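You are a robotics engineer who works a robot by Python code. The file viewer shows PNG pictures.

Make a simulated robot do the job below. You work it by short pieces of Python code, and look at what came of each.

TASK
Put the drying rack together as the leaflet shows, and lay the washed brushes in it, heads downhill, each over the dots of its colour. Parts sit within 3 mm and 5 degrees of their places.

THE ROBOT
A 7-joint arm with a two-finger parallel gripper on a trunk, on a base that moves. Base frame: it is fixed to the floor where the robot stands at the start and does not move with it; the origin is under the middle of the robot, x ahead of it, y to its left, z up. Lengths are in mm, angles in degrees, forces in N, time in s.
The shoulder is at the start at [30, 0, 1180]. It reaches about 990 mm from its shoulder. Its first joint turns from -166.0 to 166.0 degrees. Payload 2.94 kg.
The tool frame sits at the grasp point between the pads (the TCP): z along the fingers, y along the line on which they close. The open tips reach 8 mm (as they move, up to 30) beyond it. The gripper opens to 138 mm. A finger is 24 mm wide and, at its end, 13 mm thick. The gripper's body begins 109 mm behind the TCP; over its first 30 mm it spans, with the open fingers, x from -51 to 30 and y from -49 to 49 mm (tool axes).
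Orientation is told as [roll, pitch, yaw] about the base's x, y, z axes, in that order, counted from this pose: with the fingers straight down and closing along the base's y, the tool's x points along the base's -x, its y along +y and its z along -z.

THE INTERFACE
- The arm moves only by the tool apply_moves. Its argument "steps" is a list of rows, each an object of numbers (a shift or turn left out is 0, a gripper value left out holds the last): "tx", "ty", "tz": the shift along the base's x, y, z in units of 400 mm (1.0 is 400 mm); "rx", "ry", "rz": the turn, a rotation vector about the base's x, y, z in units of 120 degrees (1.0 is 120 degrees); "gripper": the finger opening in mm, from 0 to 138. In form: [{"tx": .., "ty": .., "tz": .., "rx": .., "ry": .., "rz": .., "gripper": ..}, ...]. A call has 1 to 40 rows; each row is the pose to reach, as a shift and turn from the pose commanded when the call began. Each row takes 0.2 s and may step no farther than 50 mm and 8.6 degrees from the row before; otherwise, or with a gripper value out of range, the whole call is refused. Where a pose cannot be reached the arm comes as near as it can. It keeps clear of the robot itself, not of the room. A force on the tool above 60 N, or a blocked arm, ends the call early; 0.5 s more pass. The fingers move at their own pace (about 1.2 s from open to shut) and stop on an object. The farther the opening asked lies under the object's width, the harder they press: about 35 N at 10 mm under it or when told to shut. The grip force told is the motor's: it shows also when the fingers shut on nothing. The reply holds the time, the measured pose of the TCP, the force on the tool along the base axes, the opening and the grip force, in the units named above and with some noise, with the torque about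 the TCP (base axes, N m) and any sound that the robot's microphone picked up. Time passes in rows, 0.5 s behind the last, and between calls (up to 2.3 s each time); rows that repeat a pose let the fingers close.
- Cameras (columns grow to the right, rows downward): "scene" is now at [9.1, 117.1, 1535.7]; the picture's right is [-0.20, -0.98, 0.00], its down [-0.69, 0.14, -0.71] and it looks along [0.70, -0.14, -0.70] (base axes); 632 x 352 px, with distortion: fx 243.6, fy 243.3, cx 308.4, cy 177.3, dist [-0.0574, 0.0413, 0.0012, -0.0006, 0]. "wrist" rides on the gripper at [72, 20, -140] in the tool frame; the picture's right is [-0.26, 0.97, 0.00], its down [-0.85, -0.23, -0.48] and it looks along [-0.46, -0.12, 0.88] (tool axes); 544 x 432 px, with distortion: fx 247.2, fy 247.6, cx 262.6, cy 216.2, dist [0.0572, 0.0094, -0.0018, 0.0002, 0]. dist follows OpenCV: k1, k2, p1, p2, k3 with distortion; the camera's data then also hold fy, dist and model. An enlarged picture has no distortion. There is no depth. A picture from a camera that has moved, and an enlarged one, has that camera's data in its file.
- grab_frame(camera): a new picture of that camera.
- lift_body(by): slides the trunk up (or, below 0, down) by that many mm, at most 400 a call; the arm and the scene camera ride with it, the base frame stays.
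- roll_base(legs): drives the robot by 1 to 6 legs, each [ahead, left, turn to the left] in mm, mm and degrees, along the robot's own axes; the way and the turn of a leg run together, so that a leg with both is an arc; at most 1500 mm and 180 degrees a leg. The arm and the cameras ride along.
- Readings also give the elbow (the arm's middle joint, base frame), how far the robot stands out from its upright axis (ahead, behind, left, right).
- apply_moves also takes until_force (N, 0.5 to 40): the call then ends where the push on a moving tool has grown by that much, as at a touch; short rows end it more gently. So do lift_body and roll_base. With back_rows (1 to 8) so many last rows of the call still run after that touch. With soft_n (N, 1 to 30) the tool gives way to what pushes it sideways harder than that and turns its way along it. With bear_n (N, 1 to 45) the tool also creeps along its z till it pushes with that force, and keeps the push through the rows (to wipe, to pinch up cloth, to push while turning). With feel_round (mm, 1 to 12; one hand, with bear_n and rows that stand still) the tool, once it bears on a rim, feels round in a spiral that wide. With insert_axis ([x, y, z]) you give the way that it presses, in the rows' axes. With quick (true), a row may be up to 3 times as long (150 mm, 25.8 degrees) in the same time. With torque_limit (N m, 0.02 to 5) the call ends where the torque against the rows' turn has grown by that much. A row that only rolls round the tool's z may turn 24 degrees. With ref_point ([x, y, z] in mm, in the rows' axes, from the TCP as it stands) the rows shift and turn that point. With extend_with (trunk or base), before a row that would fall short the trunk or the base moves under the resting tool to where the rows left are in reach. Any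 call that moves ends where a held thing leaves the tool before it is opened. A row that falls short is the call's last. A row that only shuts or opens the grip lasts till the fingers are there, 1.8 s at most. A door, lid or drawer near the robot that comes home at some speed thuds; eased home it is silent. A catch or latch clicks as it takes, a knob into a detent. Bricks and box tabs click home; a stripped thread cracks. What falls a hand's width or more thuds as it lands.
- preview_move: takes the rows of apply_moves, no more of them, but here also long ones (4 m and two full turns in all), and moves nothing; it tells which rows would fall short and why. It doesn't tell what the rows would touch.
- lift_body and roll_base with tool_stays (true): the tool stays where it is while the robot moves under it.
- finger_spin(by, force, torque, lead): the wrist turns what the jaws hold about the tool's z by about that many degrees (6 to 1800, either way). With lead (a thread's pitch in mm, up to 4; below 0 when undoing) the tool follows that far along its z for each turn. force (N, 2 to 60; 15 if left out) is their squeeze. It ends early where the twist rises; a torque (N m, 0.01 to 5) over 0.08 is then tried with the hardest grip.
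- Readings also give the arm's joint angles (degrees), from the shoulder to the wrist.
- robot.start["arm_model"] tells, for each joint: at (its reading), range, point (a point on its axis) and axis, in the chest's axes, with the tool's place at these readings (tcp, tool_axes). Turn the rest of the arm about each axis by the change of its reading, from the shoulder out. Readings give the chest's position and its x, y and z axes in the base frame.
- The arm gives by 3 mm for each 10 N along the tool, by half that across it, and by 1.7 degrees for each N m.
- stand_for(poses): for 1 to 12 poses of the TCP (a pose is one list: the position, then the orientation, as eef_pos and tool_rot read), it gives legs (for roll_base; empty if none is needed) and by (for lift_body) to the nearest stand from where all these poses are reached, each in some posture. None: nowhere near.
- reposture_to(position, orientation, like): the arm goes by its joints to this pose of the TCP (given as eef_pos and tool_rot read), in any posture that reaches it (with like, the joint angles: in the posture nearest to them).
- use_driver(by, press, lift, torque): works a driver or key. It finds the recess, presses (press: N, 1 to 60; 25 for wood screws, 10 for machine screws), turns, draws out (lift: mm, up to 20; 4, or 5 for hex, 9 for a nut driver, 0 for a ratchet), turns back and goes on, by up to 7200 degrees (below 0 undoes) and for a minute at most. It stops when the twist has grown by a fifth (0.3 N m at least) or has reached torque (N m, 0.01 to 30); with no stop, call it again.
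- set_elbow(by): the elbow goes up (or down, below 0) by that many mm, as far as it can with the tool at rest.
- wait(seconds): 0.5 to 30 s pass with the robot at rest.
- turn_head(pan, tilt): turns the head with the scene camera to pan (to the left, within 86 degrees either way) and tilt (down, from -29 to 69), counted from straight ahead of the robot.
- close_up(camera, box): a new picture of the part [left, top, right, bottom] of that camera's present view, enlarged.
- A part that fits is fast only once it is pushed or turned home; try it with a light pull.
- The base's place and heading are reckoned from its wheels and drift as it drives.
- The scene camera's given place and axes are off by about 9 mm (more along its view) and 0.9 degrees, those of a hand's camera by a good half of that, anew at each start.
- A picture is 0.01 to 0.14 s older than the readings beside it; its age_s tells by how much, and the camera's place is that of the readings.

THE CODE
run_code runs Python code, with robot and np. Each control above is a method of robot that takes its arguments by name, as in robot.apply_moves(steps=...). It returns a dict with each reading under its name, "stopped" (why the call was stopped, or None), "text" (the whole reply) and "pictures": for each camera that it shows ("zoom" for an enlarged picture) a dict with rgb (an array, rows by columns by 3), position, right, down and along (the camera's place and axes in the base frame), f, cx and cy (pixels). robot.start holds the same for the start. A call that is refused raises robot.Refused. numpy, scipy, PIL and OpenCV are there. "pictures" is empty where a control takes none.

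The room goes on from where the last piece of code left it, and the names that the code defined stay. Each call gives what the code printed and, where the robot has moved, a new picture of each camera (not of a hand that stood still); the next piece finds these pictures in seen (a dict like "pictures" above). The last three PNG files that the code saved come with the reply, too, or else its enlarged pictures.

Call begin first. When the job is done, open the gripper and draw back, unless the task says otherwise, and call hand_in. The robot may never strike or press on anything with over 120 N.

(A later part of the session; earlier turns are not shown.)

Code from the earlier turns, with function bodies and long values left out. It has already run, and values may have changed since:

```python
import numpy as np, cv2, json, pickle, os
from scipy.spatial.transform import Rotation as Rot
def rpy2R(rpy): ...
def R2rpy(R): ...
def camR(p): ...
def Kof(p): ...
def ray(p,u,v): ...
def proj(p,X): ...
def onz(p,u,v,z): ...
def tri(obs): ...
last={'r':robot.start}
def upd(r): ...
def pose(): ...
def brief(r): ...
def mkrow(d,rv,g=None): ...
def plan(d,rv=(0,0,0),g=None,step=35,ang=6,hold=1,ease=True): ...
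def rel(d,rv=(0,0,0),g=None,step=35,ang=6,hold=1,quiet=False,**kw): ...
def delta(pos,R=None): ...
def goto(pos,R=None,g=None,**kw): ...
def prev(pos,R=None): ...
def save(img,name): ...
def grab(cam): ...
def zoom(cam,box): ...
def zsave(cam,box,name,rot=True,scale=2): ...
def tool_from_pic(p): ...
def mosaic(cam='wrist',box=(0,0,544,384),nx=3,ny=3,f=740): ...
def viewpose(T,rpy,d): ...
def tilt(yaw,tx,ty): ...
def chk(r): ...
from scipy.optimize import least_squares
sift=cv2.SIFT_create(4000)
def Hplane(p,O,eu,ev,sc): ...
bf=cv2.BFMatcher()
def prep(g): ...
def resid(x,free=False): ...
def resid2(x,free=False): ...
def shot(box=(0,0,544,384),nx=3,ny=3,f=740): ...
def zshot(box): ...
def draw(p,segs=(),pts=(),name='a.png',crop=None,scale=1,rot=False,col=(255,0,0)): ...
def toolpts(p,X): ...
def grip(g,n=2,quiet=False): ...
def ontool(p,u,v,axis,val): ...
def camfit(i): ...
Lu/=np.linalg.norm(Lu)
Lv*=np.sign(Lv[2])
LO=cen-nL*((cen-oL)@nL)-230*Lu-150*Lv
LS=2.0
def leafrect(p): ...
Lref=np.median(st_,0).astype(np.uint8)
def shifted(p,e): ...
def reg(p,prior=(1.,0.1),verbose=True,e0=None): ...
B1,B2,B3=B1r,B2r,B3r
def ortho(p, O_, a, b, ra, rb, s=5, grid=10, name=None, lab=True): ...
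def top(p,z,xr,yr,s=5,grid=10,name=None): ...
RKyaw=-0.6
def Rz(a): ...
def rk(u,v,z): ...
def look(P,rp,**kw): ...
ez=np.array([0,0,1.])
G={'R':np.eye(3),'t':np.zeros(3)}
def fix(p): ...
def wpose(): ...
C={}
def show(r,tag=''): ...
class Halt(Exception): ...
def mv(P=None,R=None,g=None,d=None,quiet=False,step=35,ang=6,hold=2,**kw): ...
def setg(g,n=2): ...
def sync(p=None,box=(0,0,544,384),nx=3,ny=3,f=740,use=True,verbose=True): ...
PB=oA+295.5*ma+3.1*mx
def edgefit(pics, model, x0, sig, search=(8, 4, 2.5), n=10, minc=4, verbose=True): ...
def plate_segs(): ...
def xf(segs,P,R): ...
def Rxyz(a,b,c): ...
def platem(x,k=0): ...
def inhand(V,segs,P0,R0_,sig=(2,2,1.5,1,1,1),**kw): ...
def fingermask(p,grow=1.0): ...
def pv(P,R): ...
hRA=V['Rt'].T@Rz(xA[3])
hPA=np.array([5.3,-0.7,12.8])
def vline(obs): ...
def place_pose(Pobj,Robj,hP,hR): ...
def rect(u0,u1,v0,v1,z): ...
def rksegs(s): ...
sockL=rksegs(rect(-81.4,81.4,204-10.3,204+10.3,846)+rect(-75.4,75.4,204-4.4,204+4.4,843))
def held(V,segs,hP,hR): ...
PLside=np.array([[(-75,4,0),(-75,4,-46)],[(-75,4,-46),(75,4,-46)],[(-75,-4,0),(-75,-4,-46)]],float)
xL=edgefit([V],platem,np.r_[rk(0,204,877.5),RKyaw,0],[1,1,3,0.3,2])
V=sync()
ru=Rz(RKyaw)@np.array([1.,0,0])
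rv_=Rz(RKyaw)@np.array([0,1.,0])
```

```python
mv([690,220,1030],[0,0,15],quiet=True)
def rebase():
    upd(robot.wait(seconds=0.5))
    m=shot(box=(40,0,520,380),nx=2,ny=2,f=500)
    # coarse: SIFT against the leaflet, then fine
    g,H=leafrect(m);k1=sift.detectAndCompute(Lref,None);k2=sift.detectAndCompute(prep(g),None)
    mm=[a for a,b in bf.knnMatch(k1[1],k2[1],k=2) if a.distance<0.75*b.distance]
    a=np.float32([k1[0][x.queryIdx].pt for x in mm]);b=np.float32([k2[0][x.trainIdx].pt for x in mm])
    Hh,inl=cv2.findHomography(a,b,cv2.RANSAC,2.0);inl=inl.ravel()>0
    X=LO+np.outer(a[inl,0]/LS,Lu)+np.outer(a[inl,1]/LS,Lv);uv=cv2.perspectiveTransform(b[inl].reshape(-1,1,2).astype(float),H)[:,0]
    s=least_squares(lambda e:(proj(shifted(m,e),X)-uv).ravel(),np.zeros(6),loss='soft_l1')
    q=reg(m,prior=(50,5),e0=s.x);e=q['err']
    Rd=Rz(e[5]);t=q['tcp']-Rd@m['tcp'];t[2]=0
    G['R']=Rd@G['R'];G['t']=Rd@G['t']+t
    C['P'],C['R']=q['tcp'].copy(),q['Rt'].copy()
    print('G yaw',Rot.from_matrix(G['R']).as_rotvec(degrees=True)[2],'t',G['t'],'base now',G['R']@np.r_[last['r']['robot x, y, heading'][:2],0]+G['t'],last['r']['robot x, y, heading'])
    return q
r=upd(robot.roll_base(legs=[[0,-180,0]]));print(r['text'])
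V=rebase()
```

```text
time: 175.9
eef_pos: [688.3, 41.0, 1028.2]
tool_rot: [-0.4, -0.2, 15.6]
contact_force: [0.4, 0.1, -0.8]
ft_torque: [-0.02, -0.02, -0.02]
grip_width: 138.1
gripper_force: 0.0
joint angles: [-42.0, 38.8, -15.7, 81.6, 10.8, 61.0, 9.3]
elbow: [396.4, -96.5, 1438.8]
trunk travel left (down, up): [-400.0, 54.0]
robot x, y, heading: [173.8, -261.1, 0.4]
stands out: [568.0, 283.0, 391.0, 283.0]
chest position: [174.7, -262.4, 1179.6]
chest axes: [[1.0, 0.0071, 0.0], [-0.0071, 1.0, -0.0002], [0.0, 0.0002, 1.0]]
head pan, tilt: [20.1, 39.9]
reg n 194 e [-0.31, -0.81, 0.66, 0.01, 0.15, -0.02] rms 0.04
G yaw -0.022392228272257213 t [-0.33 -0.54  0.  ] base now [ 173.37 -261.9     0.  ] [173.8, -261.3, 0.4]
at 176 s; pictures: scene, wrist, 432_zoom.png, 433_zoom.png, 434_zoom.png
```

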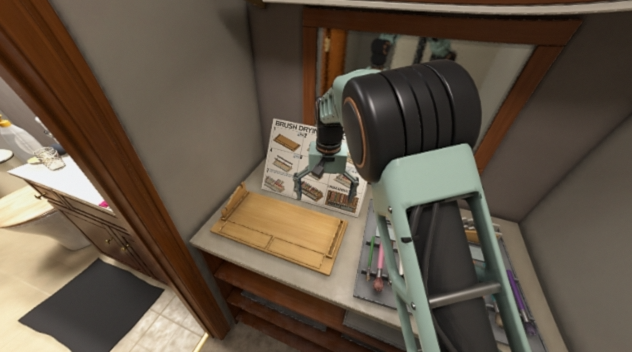

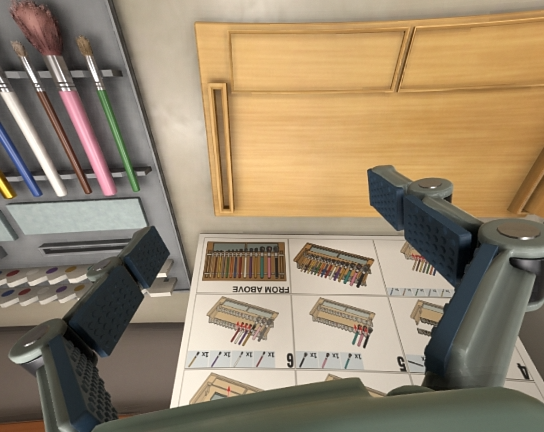

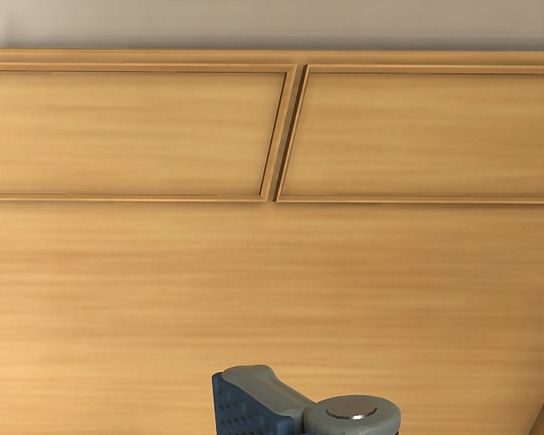

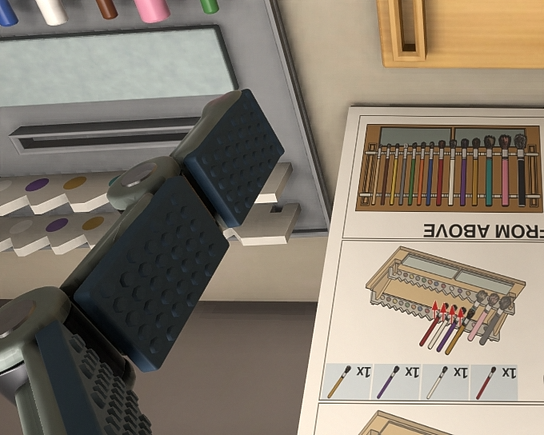

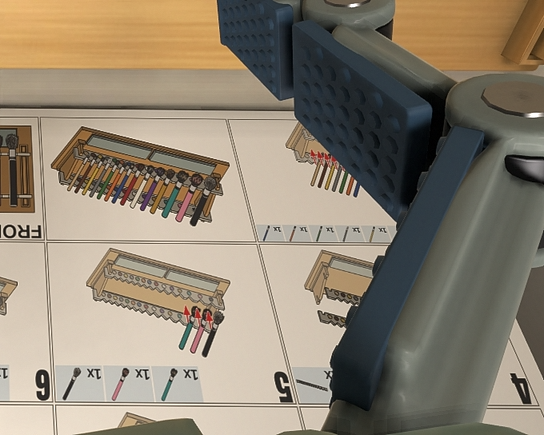

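```python
mv([550,-150,1030],[0,0,15])
V=sync(box=(0,0,544,200),nx=3,ny=2,f=700,use=False);print(V['position'])
save(V['rgb'],'a.png')
upd(robot.turn_head(pan=0,tilt=68))
```

```text
cmd [ 550. -150. 1030.] read [ 550.5 -150.7 1030.4] [-0.1  0.  15. ] F [-0.3, -0.8, 0.0] T [0.01, -0.02, 0.0] w 138.1 gf 0.1 elb [288, -214, 1528] 
  >> mean force: [-0.63, -0.18, -0.03]
reg failed 0
nosync pic-cmd [-0.04 -0.33 -0.09] eef-cmd [ 0.34 -0.66  0.53] [ 0.09 -0.02 -0.02]
[ 473.62 -148.06 1163.06]
at 181 s; pictures: scene, wrist, a.png
```

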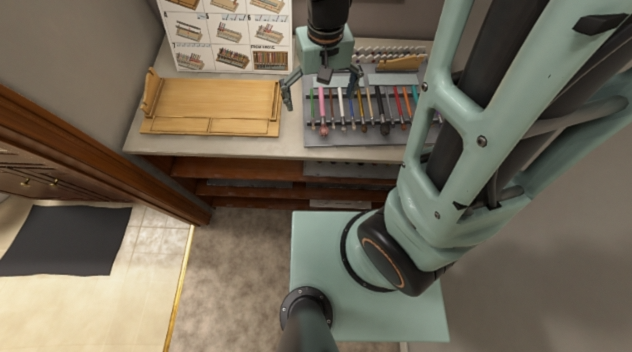

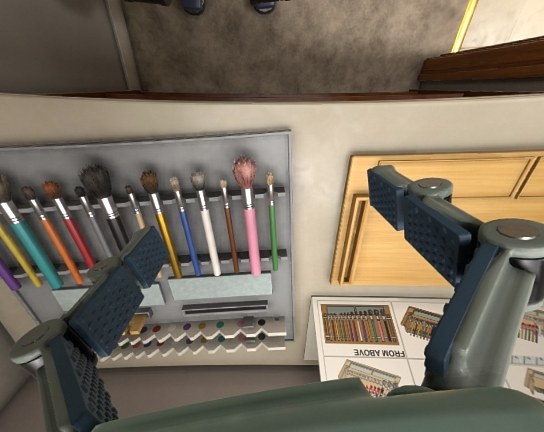

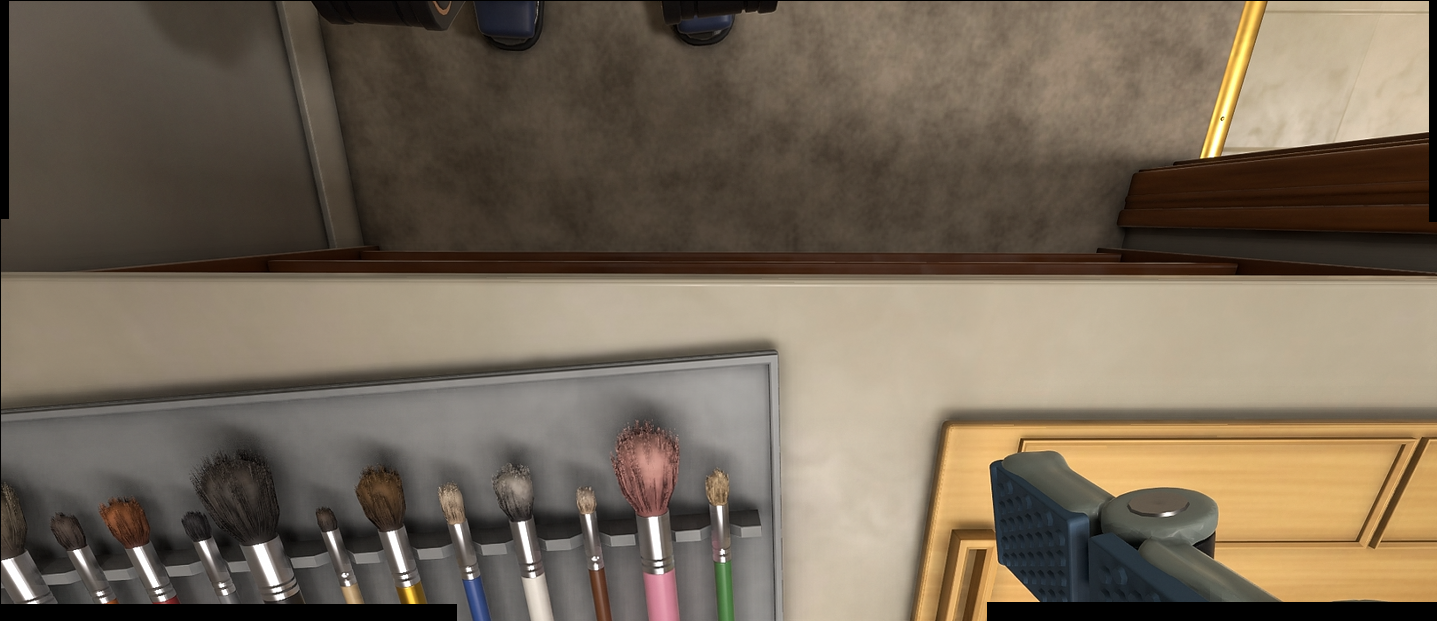

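```python
S5=seen['scene']
for z in (700,900,1000,1040): print(z,onz(S5,291,211,z),onz(S5,290,300,z),onz(S5,450,341,z))
print('table edge',onz(V,700,275,822),onz(V,100,273,822),onz(V,1400,277,822))
print('cab foot',onz(V,375,247,0),onz(V,1098,250,0))
print('feet',onz(V,510,52,0),onz(V,705,46,0),onz(V,510,52,60))
print('joint',onz(V,400,28,500),onz(V,400,28,900))
print(last['r']['text'])
```

```text
700 [359.51 -67.13 700.  ] [ 87.05 -73.02 700.  ] [ -15.79 -530.97  700.  ]
900 [309.  -82.1 900. ] [104.33 -86.53 900.  ] [  27.08 -430.55  900.  ]
1000 [ 283.75  -89.59 1000.  ] [ 112.97  -93.28 1000.  ] [  48.51 -380.33 1000.  ]
1040 [ 273.65  -92.58 1040.  ] [ 116.43  -95.98 1040.  ] [  57.08 -360.25 1040.  ]
table edge [ 496.77 -146.83  822.  ] [ 492.35 -412.96  822.  ] [501.81 165.11 822.  ]
cab foot [ 507.95 -627.48    0.  ] [526.55 451.12   0.  ]
feet [ 278.1  -393.73    0.  ] [ 275.15 -133.95    0.  ] [ 288.18 -381.06   60.  ]
joint [ 346.66 -368.51  500.  ] [ 423.25 -235.52  900.  ]
time: 180.6
eef_pos: [550.3, -150.3, 1028.8]
tool_rot: [-0.2, 0.0, 15.0]
contact_force: [-0.4, 0.9, 0.2]
ft_torque: [0.01, 0.05, -0.02]
grip_width: 138.1
gripper_force: 0.0
joint angles: [-36.1, 10.2, -19.9, 126.5, 4.7, 44.0, -1.4]
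elbow: [288.5, -213.5, 1528.2]
trunk travel left (down, up): [-400.0, 54.0]
robot x, y, heading: [173.8, -261.4, 0.4]
stands out: [428.0, 283.0, 283.0, 283.0]
chest position: [174.7, -262.9, 1179.6]
chest axes: [[1.0, 0.007, 0.0], [-0.007, 1.0, 0.0], [0.0, 0.0, 1.0]]
head pan, tilt: [0.0, 67.9]
at 181 s; pictures: none, as the robot has not moved
```

```python
mv([660,20,1030],[0,0,15],quiet=True)
r=upd(robot.roll_base(legs=[[33,0,0]]));chk(r);print(r['stopped'])
V=rebase()
upd(robot.turn_head(pan=10,tilt=50))
mv([760,-250,1020],[0,0,-30],g=28,quiet=True)
PBg=PB+[-0.7,0,0]
mv([PBg[0],PBg[1]-5,990],[0,0,-86.7],quiet=True)
mv([PBg[0],PBg[1]-5,935],[0,0,-86.7]);print(last['r']['joint angles'])
V=fingermask(sync(box=(130,0,400,380),nx=2,ny=3,f=900))
xB=edgefit([V],platem,[PB[0],PB[1],872.8,-86.7,0],[3,3,0.3,1,0.05])
print('plate in tool',V['Rt'].T@(xB[:3]-V['tcp']),R2rpy(V['Rt']))
draw(V,platem(xB),name='a.png');
```

```text
None
reg n 175 e [1.19, 0.48, 0.8, -0.02, 0.18, -0.0] rms 0.03
G yaw -0.024998364149508026 t [ 0.86 -0.02  0.  ] base now [ 211.94 -263.42    0.  ] [211.2, -263.3, 0.4]
 cmd [ 857.8 -447.4  935. ] read [ 857.3 -449.5  933.3] [ -0.1   0.1 -86.7] F [0.3, -0.4, -0.6] T [-0.03, 0.0, -0.03] w 27.8 gf 0.0 elb [571, -279, 1320] 
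  >> mean force: [0.41, 0.33, -0.47]
[0.2, 62.7, -36.0, 61.0, 34.8, 66.2, 52.8]
reg failed 0
nosync pic-cmd [ 0.26 -2.95 -1.04] eef-cmd [-0.47 -1.96 -1.47] [0.1  0.03 0.02]
fit [858.48, -442.51, 872.47, -86.52, -0.01] sd [0.07, 0.07, 0.22, 0.06, 0.05] n 61 inl 61 med 0.63
plate in tool [ 6.39  1.15 61.71] [ -0.03   0.1  -86.68]
at 193 s; pictures: scene, wrist, a.png
```

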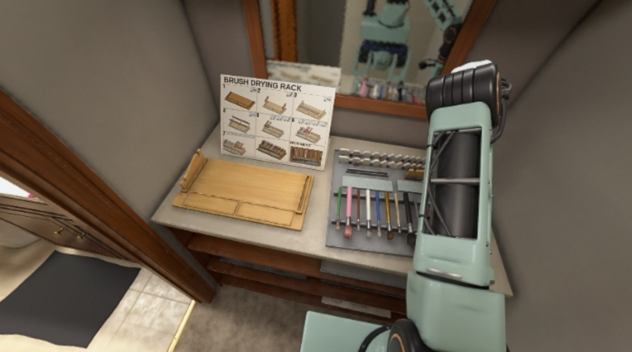

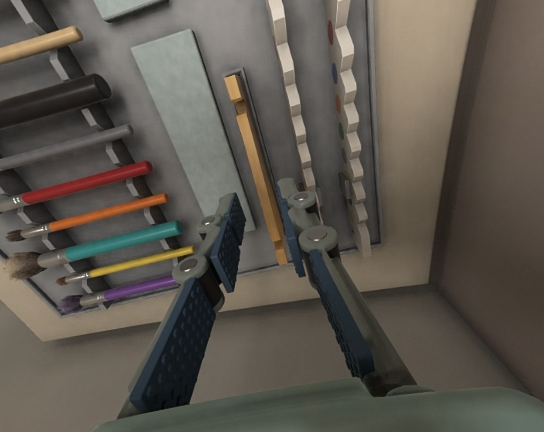

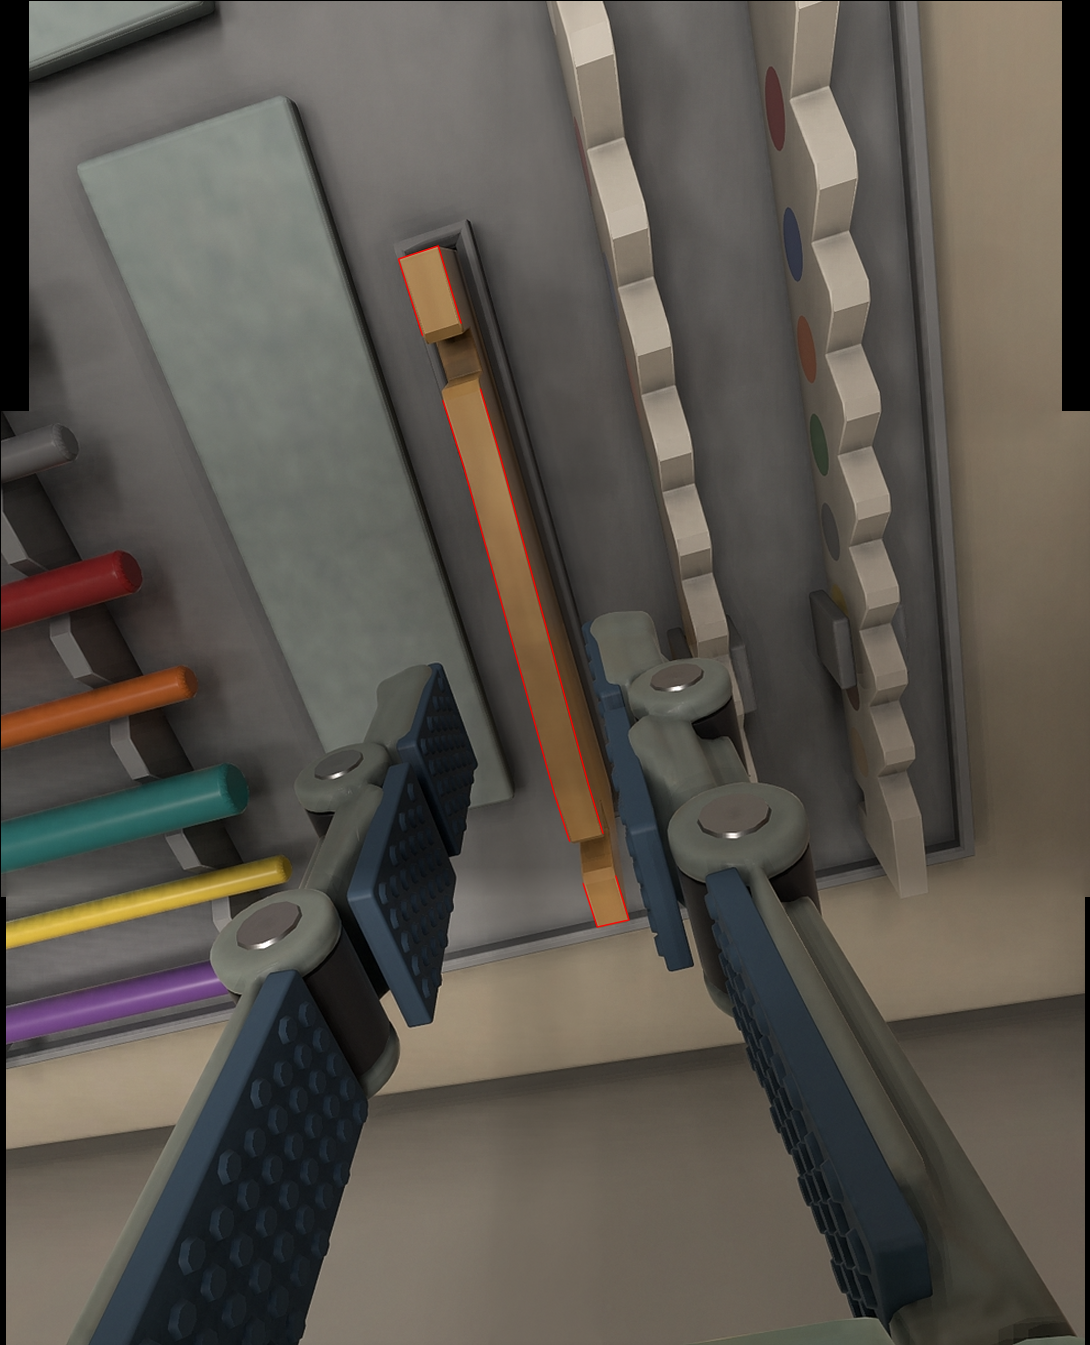

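```python
Rg=rpy2R([0,0,xB[3]])
Pg=xB[:3]+Rz(xB[3])@np.array([5,0.5,12.5])
mv(Pg+[0,0,35],Rg,quiet=True)
r=mv(Pg,Rg,step=8,until_force=5)
assert not r['stopped']
setg(13);setg(0,3)
V=fingermask(sync(box=(130,0,400,380),nx=2,ny=3,f=900))
hRB=V['Rt'].T@Rz(xB[3])
r=mv(d=[0,0,20],step=5,until_force=8)
assert not r['stopped']
mv(d=[0,0,90],quiet=True)
V=fingermask(sync(box=(130,0,400,380),nx=2,ny=3,f=900))
hPB,hR,sg=inhand(V,plate_segs(),[5.3,-0.7,12.5],hRB,sig=(2,2,1,0.2,0.2,1))
mv([740,-200,1000],[0,0,-45],quiet=True)
Pt,Rt=place_pose(rk(0,-204,878),Rz(RKyaw),hPB,hRB);print(Pt,R2rpy(Rt))
mv(Pt+[0,0,80],Rt,quiet=True)
mv(Pt+[0,0,24],Rt,step=15)
V=fingermask(sync(box=(130,0,500,380),nx=3,ny=3,f=900))
sockR=rksegs(rect(-81.4,81.4,-204-10.3,-204+10.3,846)+rect(-75.4,75.4,-204-4.4,-204+4.4,843))
draw(V,list(sockR)+list(held(V,np.r_[plate_segs(),PLside],hPB,hRB)),name='a.png',crop=(150,100,750,750),scale=2);
```

```text
cmd [ 859.3 -447.5  885. ] read [ 857.8 -447.9  884.1] [ -0.1   0.1 -86.7] F [0.5, -0.4, -0.1] T [0.01, -0.04, 0.02] w 27.8 gf 0.0 elb [580, -285, 1295] 
  >> mean force: [-0.1, -0.3, 0.58]
grip cmd [ 859.3 -447.5  885. ] read [ 857.8 -447.8  884.2] [ -0.2  -0.4 -86.5] F [0.3, -0.9, -0.5] T [0.01, 0.03, -0.03] w 13.4 gf 0.4 elb [580, -282, 1297] 
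  >> mean force: [0.27, -0.08, -0.17]
grip cmd [ 859.3 -447.5  885. ] read [ 857.9 -447.8  884. ] [ -0.1  -0.4 -86.5] F [0.6, -0.3, 0.3] T [-0.06, -0.04, 0.01] w 7.9 gf 34.9 elb [580, -282, 1297] 
  >> mean force: [0.17, -0.04, 0.04]
reg failed 0
nosync pic-cmd [-0.91  1.09  0.45] eef-cmd [-1.35 -0.31 -0.93] [-0.44 -0.16 -0.2 ]
 cmd [ 858.5 -447.2  904.8] read [ 858.3 -446.   904.7] [ -0.2  -0.4 -86.5] F [0.9, 0.9, 0.2] T [0.02, 0.0, 0.01] w 7.9 gf 35.0 elb [576, -279, 1307] 
  >> mean force: [0.4, -0.11, -0.59]
reg failed 0
nosync pic-cmd [ 0.95  0.42 -0.18] eef-cmd [-0.09  0.63  0.53] [ 0.07  0.01 -0.06]
fit [-0.39, -1.15, 16.51, -0.05, -0.12, 0.1] sd [0.93, 0.13, 0.73, 0.21, 0.3, 0.07] n 52 inl 51 med 0.15
[698.35  -9.77 894.51] [ 0.13 -0.45 -0.8 ]
 cmd [698.4  -9.8 918.5] read [698.   -8.5 919.3] [-0.2 -0.2 -0.5] F [0.2, -0.7, -0.8] T [0.05, -0.02, 0.03] w 7.9 gf 34.7 elb [446, -94, 1423] 
  >> mean force: [0.4, 0.15, -0.82]
reg n 62 e [-0.93, 0.56, 0.04, -0.03, 0.08, -0.01] rms 0.1
sync d [-0.09  1.16  0.99] [-0.21  0.33  0.3 ]
at 208 s; pictures: scene, wrist, a.png
```

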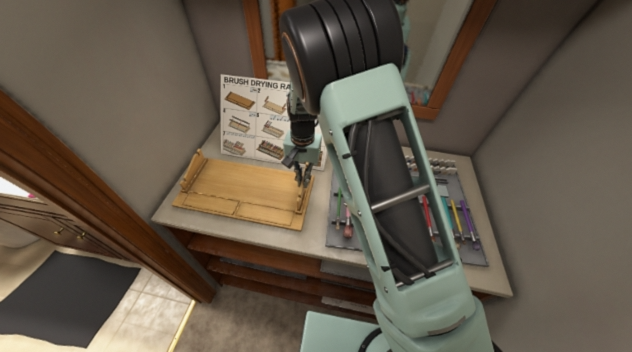

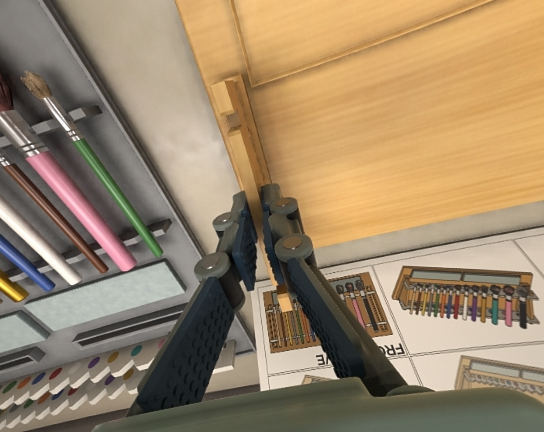

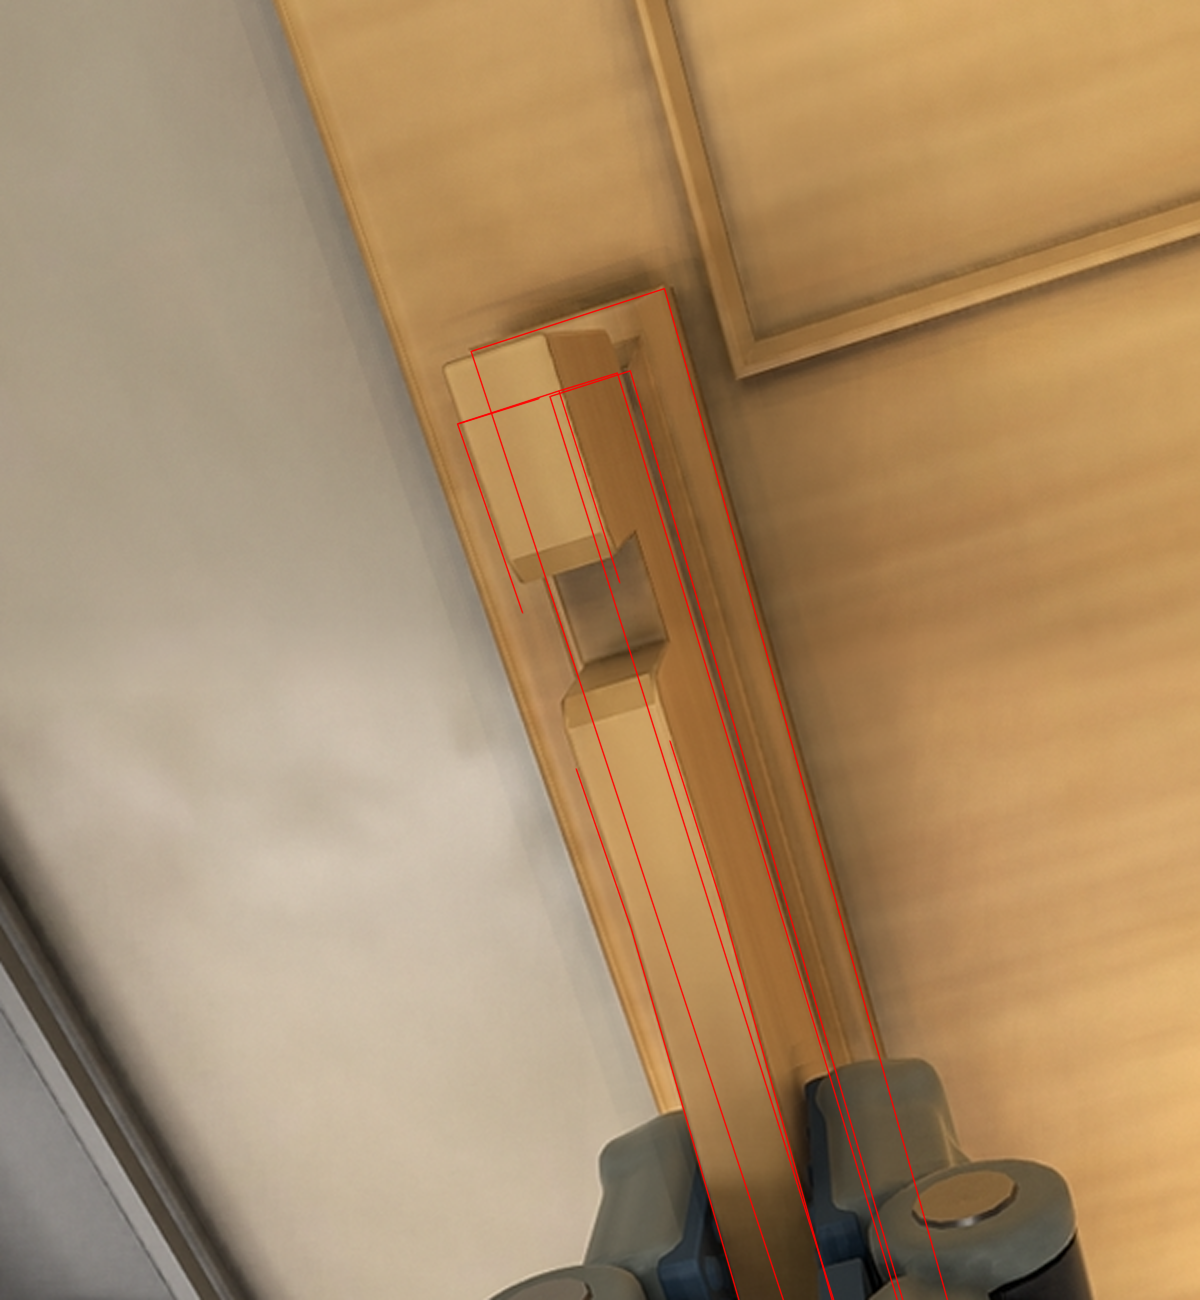

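```python
hPB,hR,sg=inhand(V,plate_segs(),[3.6,-0.7,12.5],hRB,sig=(1,2,1,0.2,0.4,1),search=(12,5,2.5))
draw(V,list(sockR)+list(sg),name='a.png',crop=(250,200,850,1200),scale=1.3);
```

```text
fit [3.74, -1.02, 16.67, -0.03, -4.15, -0.55] sd [0.09, 0.07, 0.39, 0.2, 0.51, 0.09] n 58 inl 57 med 0.2
at 208 s; pictures: a.png
```

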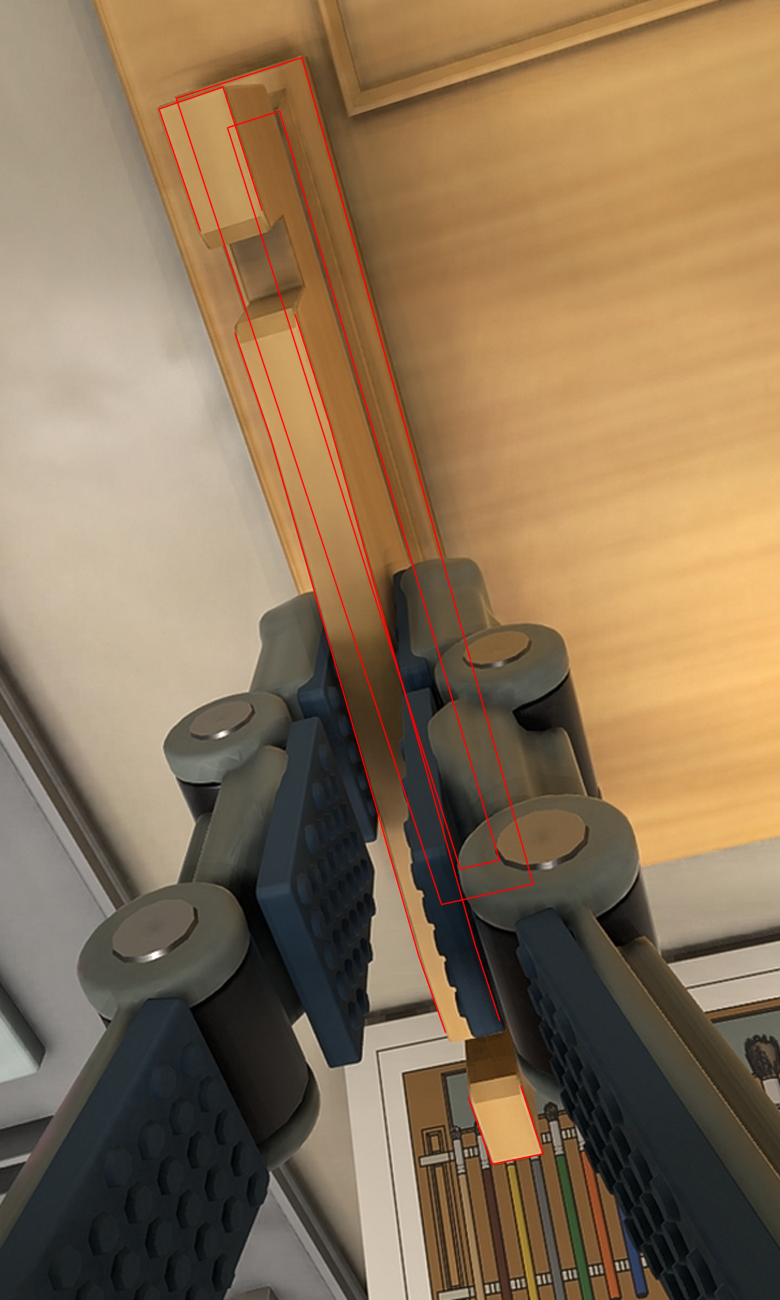

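```python
def inhand2(V,segs,P0,R0_,sig,**kw):
    def m(x,k=0):
        s=np.array(segs)*[1,x[6],1]
        return toolpts(V,xf(s,x[:3],Rot.from_rotvec(x[3:6],degrees=True).as_matrix()@R0_).reshape(-1,3)).reshape(-1,2,3)
    x=edgefit([V],m,np.r_[P0,0,0,0,0.97],np.r_[sig,0.05],**kw)
    return x[:3],Rot.from_rotvec(x[3:6],degrees=True).as_matrix()@R0_,m(x)
hPB,hR,sg=inhand2(V,plate_segs(),[3.6,-0.7,12.5],hRB,sig=(2,2,2,0.2,0.1,1),search=(12,5,2.5))
draw(V,list(sockR)+list(sg)+list(held(V,PLside,hPB,hRB)),name='a.png',crop=(250,200,850,1200),scale=1.3);
```

```text
fit [3.27, -0.46, 13.11, -0.04, -0.02, 0.1, 0.95] sd [0.04, 0.05, 0.14, 0.2, 0.1, 0.05, 0.01] n 56 inl 52 med 0.16
at 208 s; pictures: a.png
```

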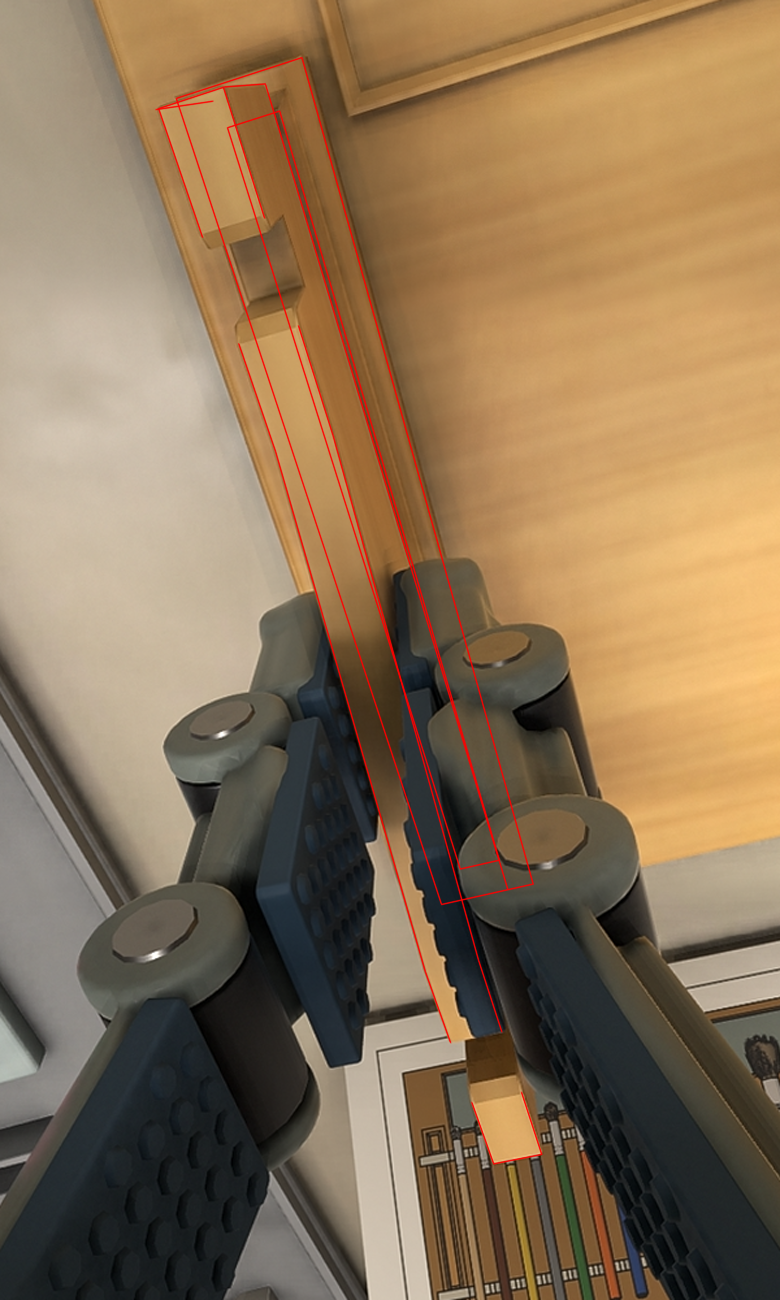

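```python
Pt,Rt=place_pose(rk(0,-204,878),Rz(RKyaw),hPB,hR);print(Pt,R2rpy(Rt))
mv(Pt+[0,0,18],Rt,step=3)
V=fingermask(sync(box=(130,0,500,380),nx=3,ny=3,f=900))
mv(Pt+[0,0,16],Rt,step=3,quiet=True)
def seat(zmin,dz=2,F=5,uf=7):
    while C['P'][2]>zmin:
        r=mv(d=[0,0,-dz],step=1,until_force=uf,hold=3,quiet=True)
        P,R=wpose();print('z %.1f read'%C['P'][2],P.round(1),R2rpy(R).round(1),'F',meanF(r),'T',r['ft_torque'],'STOP' if r['stopped'] else '')
        if r['stopped'] or meanF(r)[2]>F: break
    return r
def meanF(r): return np.array(r.get('mean force',r['contact_force']))
r=seat(Pt[2]-6)
```

```text
[702.04 -10.49 891.14] [ 0.09 -0.43 -0.71]
 cmd [702.  -10.5 909.1] read [702.4 -11.1 909.7] [-0.2 -0.6 -0.3] F [0.9, 0.5, -0.9] T [0.0, 0.03, 0.0] w 7.9 gf 35.2 elb [453, -94, 1418] 
  >> mean force: [-0.27, 0.61, -0.41]
reg n 56 e [-0.08, 0.27, 0.7, -0.07, 0.06, -0.05] rms 0.09
sync d [ 0.73 -1.17 -0.41] [-0.1  -0.1   0.23]
z 905.1 read [701.2 -10.9 906.1] [-0.2 -0.6 -0.9] F [ 0.08  0.33 -0.53] T [-0.01, 0.01, -0.01] 
z 903.1 read [701.6 -10.2 902.2] [-0.2 -0.6 -0.9] F [ 0.12  0.29 -0.54] T [0.02, 0.01, 0.0] 
z 901.1 read [701.3 -10.5 902. ] [-0.5 -0.6 -0.8] F [-0.12 -1.34  0.11] T [-0.12, 0.03, 0.15] 
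z 899.1 read [701.4  -9.7 898.7] [-0.2 -0.7 -0.8] F [ 0.02 -0.91 -0.28] T [0.02, 0.02, 0.04] 
z 897.1 read [700.9 -10.  897.8] [-0.2 -0.7 -0.9] F [ 0.   -0.21 -0.52] T [-0.03, 0.0, 0.0] 
z 895.1 read [701.4 -10.8 895.7] [-0.2 -0.7 -0.9] F [-0.13 -0.36 -0.33] T [-0.03, 0.01, 0.04] 
z 893.1 read [700.5 -10.3 894.4] [-0.3 -0.7 -0.8] F [ 0.02 -1.69  0.1 ] T [-0.07, 0.06, 0.1] 
z 891.1 read [700.5  -9.5 892.2] [-0.2 -0.6 -0.8] F [ 0.17 -0.53  0.44] T [0.0, 0.08, 0.05] 
z 889.1 read [700.7  -9.6 892.1] [-0.2 -0.3 -0.9] F [-1.69 -0.63  4.6 ] T [-0.03, 0.09, 0.03] 
z 887.1 read [700.8  -9.6 892.1] [-0.1 -0.3 -0.9] F [-0.7  -1.13  8.81] T [0.0, 0.19, 0.05]
at 223 s; pictures: scene, wrist, 507_zoom.png, 508_zoom.png, 509_zoom.png
```

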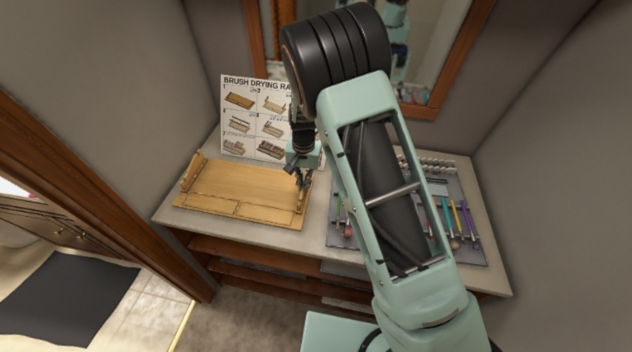

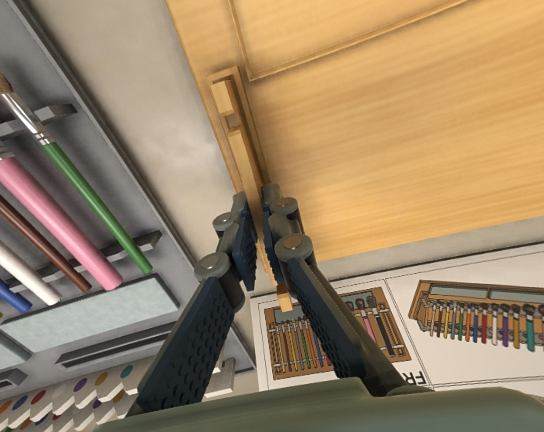

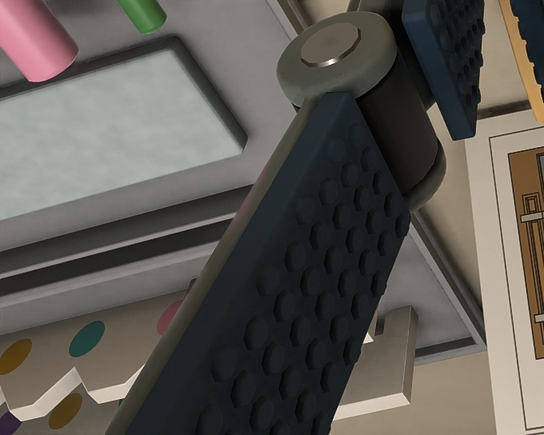

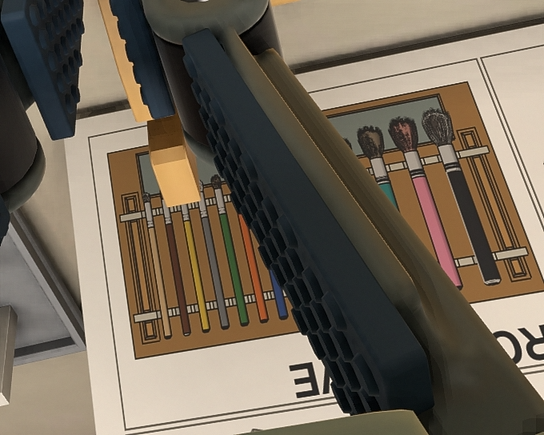

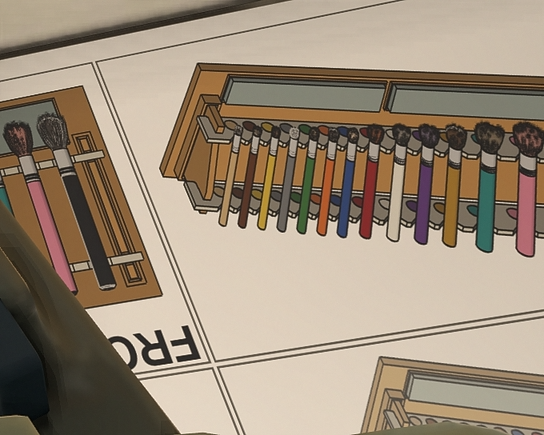

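```python
r=mv(d=[0,0,3.5],hold=3)
setg(24)
mv(d=[0,0,50],step=10,quiet=True)
mv([680,130,990],[0,0,-20],g=138)
V=sync();V6=V
ortho(V,rk(0,-200,0),ru,ez,(-95,95),(910,825),6,name='a.png');
def rtop(p,z,ur,vr,s=5,grid=10,name=None):
    return ortho(p,rk(0,0,z),rv_,ru,(max(vr),min(vr)),(max(ur),min(ur)),s,grid,name)
save(np.vstack([rtop(p,837,(-140,-60),(-200,200),4) for p in (B1,V,B3)]),'b.png')
```

```text
cmd [702.  -10.5 890.6] read [700.7  -9.7 892.2] [-0.2 -0.4 -0.9] F [-0.5, 0.4, 0.7] T [-0.01, 0.07, 0.04] w 7.9 gf 34.5 elb [456, -89, 1404] 
  >> mean force: [0.28, -0.27, 0.6]
grip cmd [702.  -10.5 890.6] read [700.7  -9.7 892.3] [ 0.2 -0.4 -0.9] F [-0.1, 0.0, -0.5] T [-0.01, 0.04, 0.0] w 23.8 gf 0.1 elb [460, -93, 1408] 
  >> mean force: [0.09, -0.31, 0.23]
 cmd [680. 130. 990.] read [680.  131.3 989.7] [ -0.1   0.  -20.3] F [0.4, -0.2, 0.0] T [0.01, -0.02, -0.01] w 137.7 gf 0.0 elb [410, -38, 1407] 
  >> mean force: [-0.05, 0.17, -0.37]
reg n 143 e [-0.64, -1.03, 1.09, -0.02, -0.03, -0.06] rms 0.06
sync d [-1.02  0.27 -0.33] [ 0.1   0.08 -0.26]
at 229 s; pictures: scene, wrist, a.png, b.png
```

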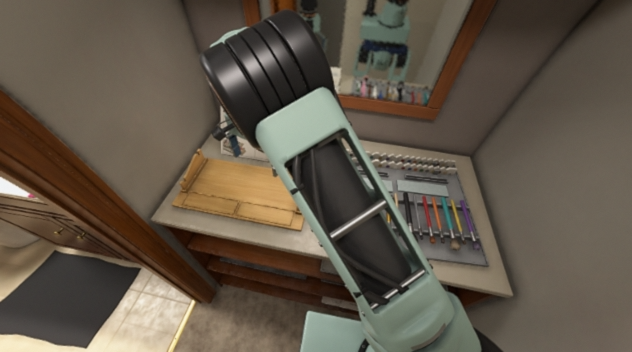

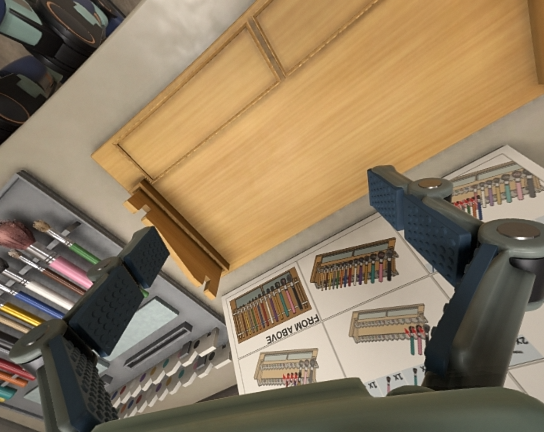

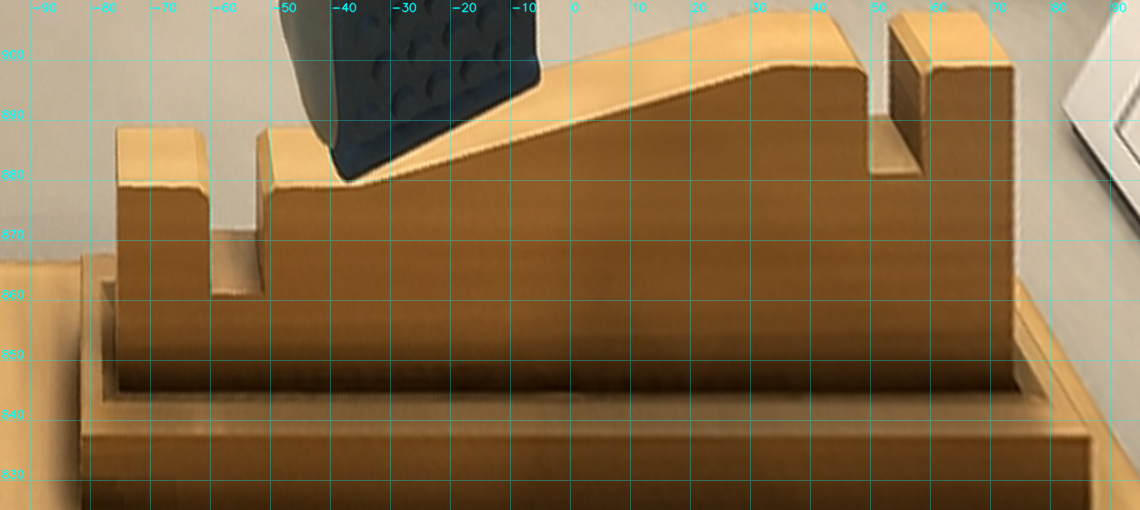

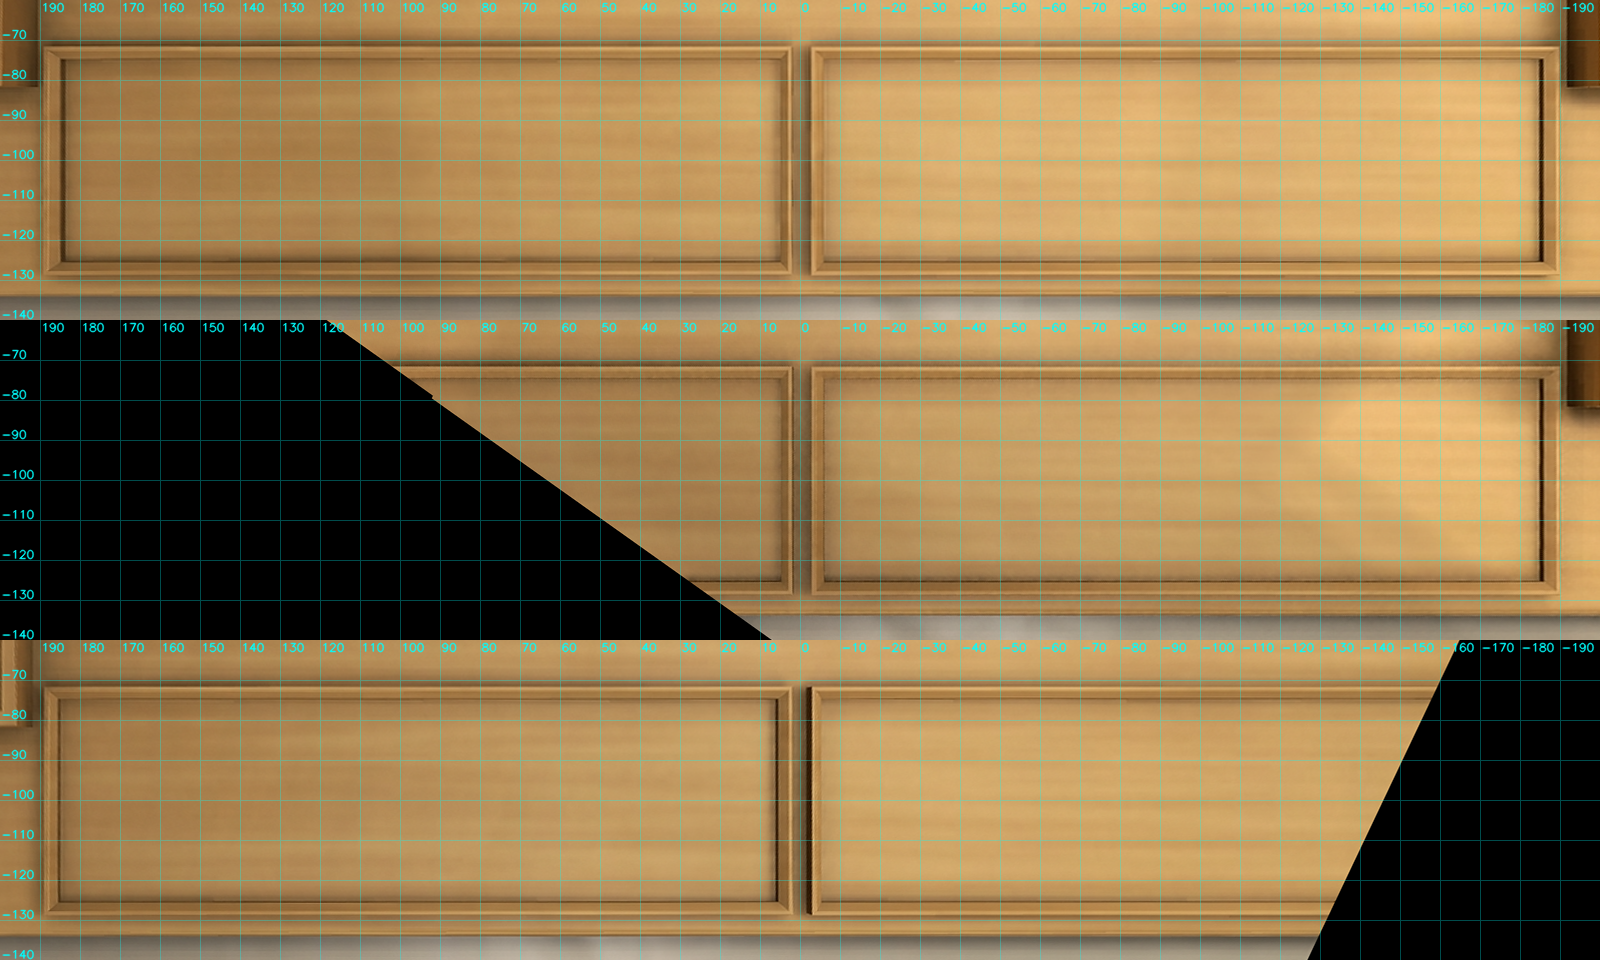

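```python
mv([800,-150,1000],[0,0,15],quiet=True)
mv([850,-230,960],[0,0,15])
M4=sync()
mv([860,-400,960],[0,0,15])
M5=sync()
def mtop(p,z,xr,yr,s=5,grid=10,name=None):
    return ortho(p,[0,0,z],[0,1,0],[1,0,0],(max(yr),min(yr)),(max(xr),min(xr)),s,grid,name)
mtop(M4,836,(720,870),(-110,-350),6,name='a.png');mtop(M5,836,(730,880),(-300,-540),6,name='b.png');
print(M4['position'],M5['position'])
```

```text
cmd [ 850. -230.  960.] read [ 851.8 -229.8  957.3] [ 0.1 -0.2 15.1] F [0.6, 0.0, 0.4] T [0.03, 0.02, -0.01] w 137.7 gf 0.0 elb [534, -211, 1384] 
  >> mean force: [-0.1, -0.05, 0.28]
reg n 18 e [0.54, 1.17, 1.32, 0.01, 0.1, 0.02] rms 0.04
sync d [ 1.86  1.66 -1.2 ] [ 0.18 -0.05 -0.01]
 cmd [ 860. -400.  960.] read [ 857.4 -400.5  960.4] [-0.3 -0.1 14.9] F [0.2, 0.0, 0.7] T [0.03, 0.01, 0.0] w 137.7 gf 0.0 elb [549, -291, 1365] 
  >> mean force: [0.0, -0.19, -0.07]
reg failed 0
nosync pic-cmd [-0.93 -1.95 -0.01] eef-cmd [-2.6  -0.41  0.33] [-0.17 -0.08  0.01]
[ 775.31 -226.28 1091.68] [ 782.21 -397.96 1092.93]
at 237 s; pictures: scene, wrist, a.png, b.png
```

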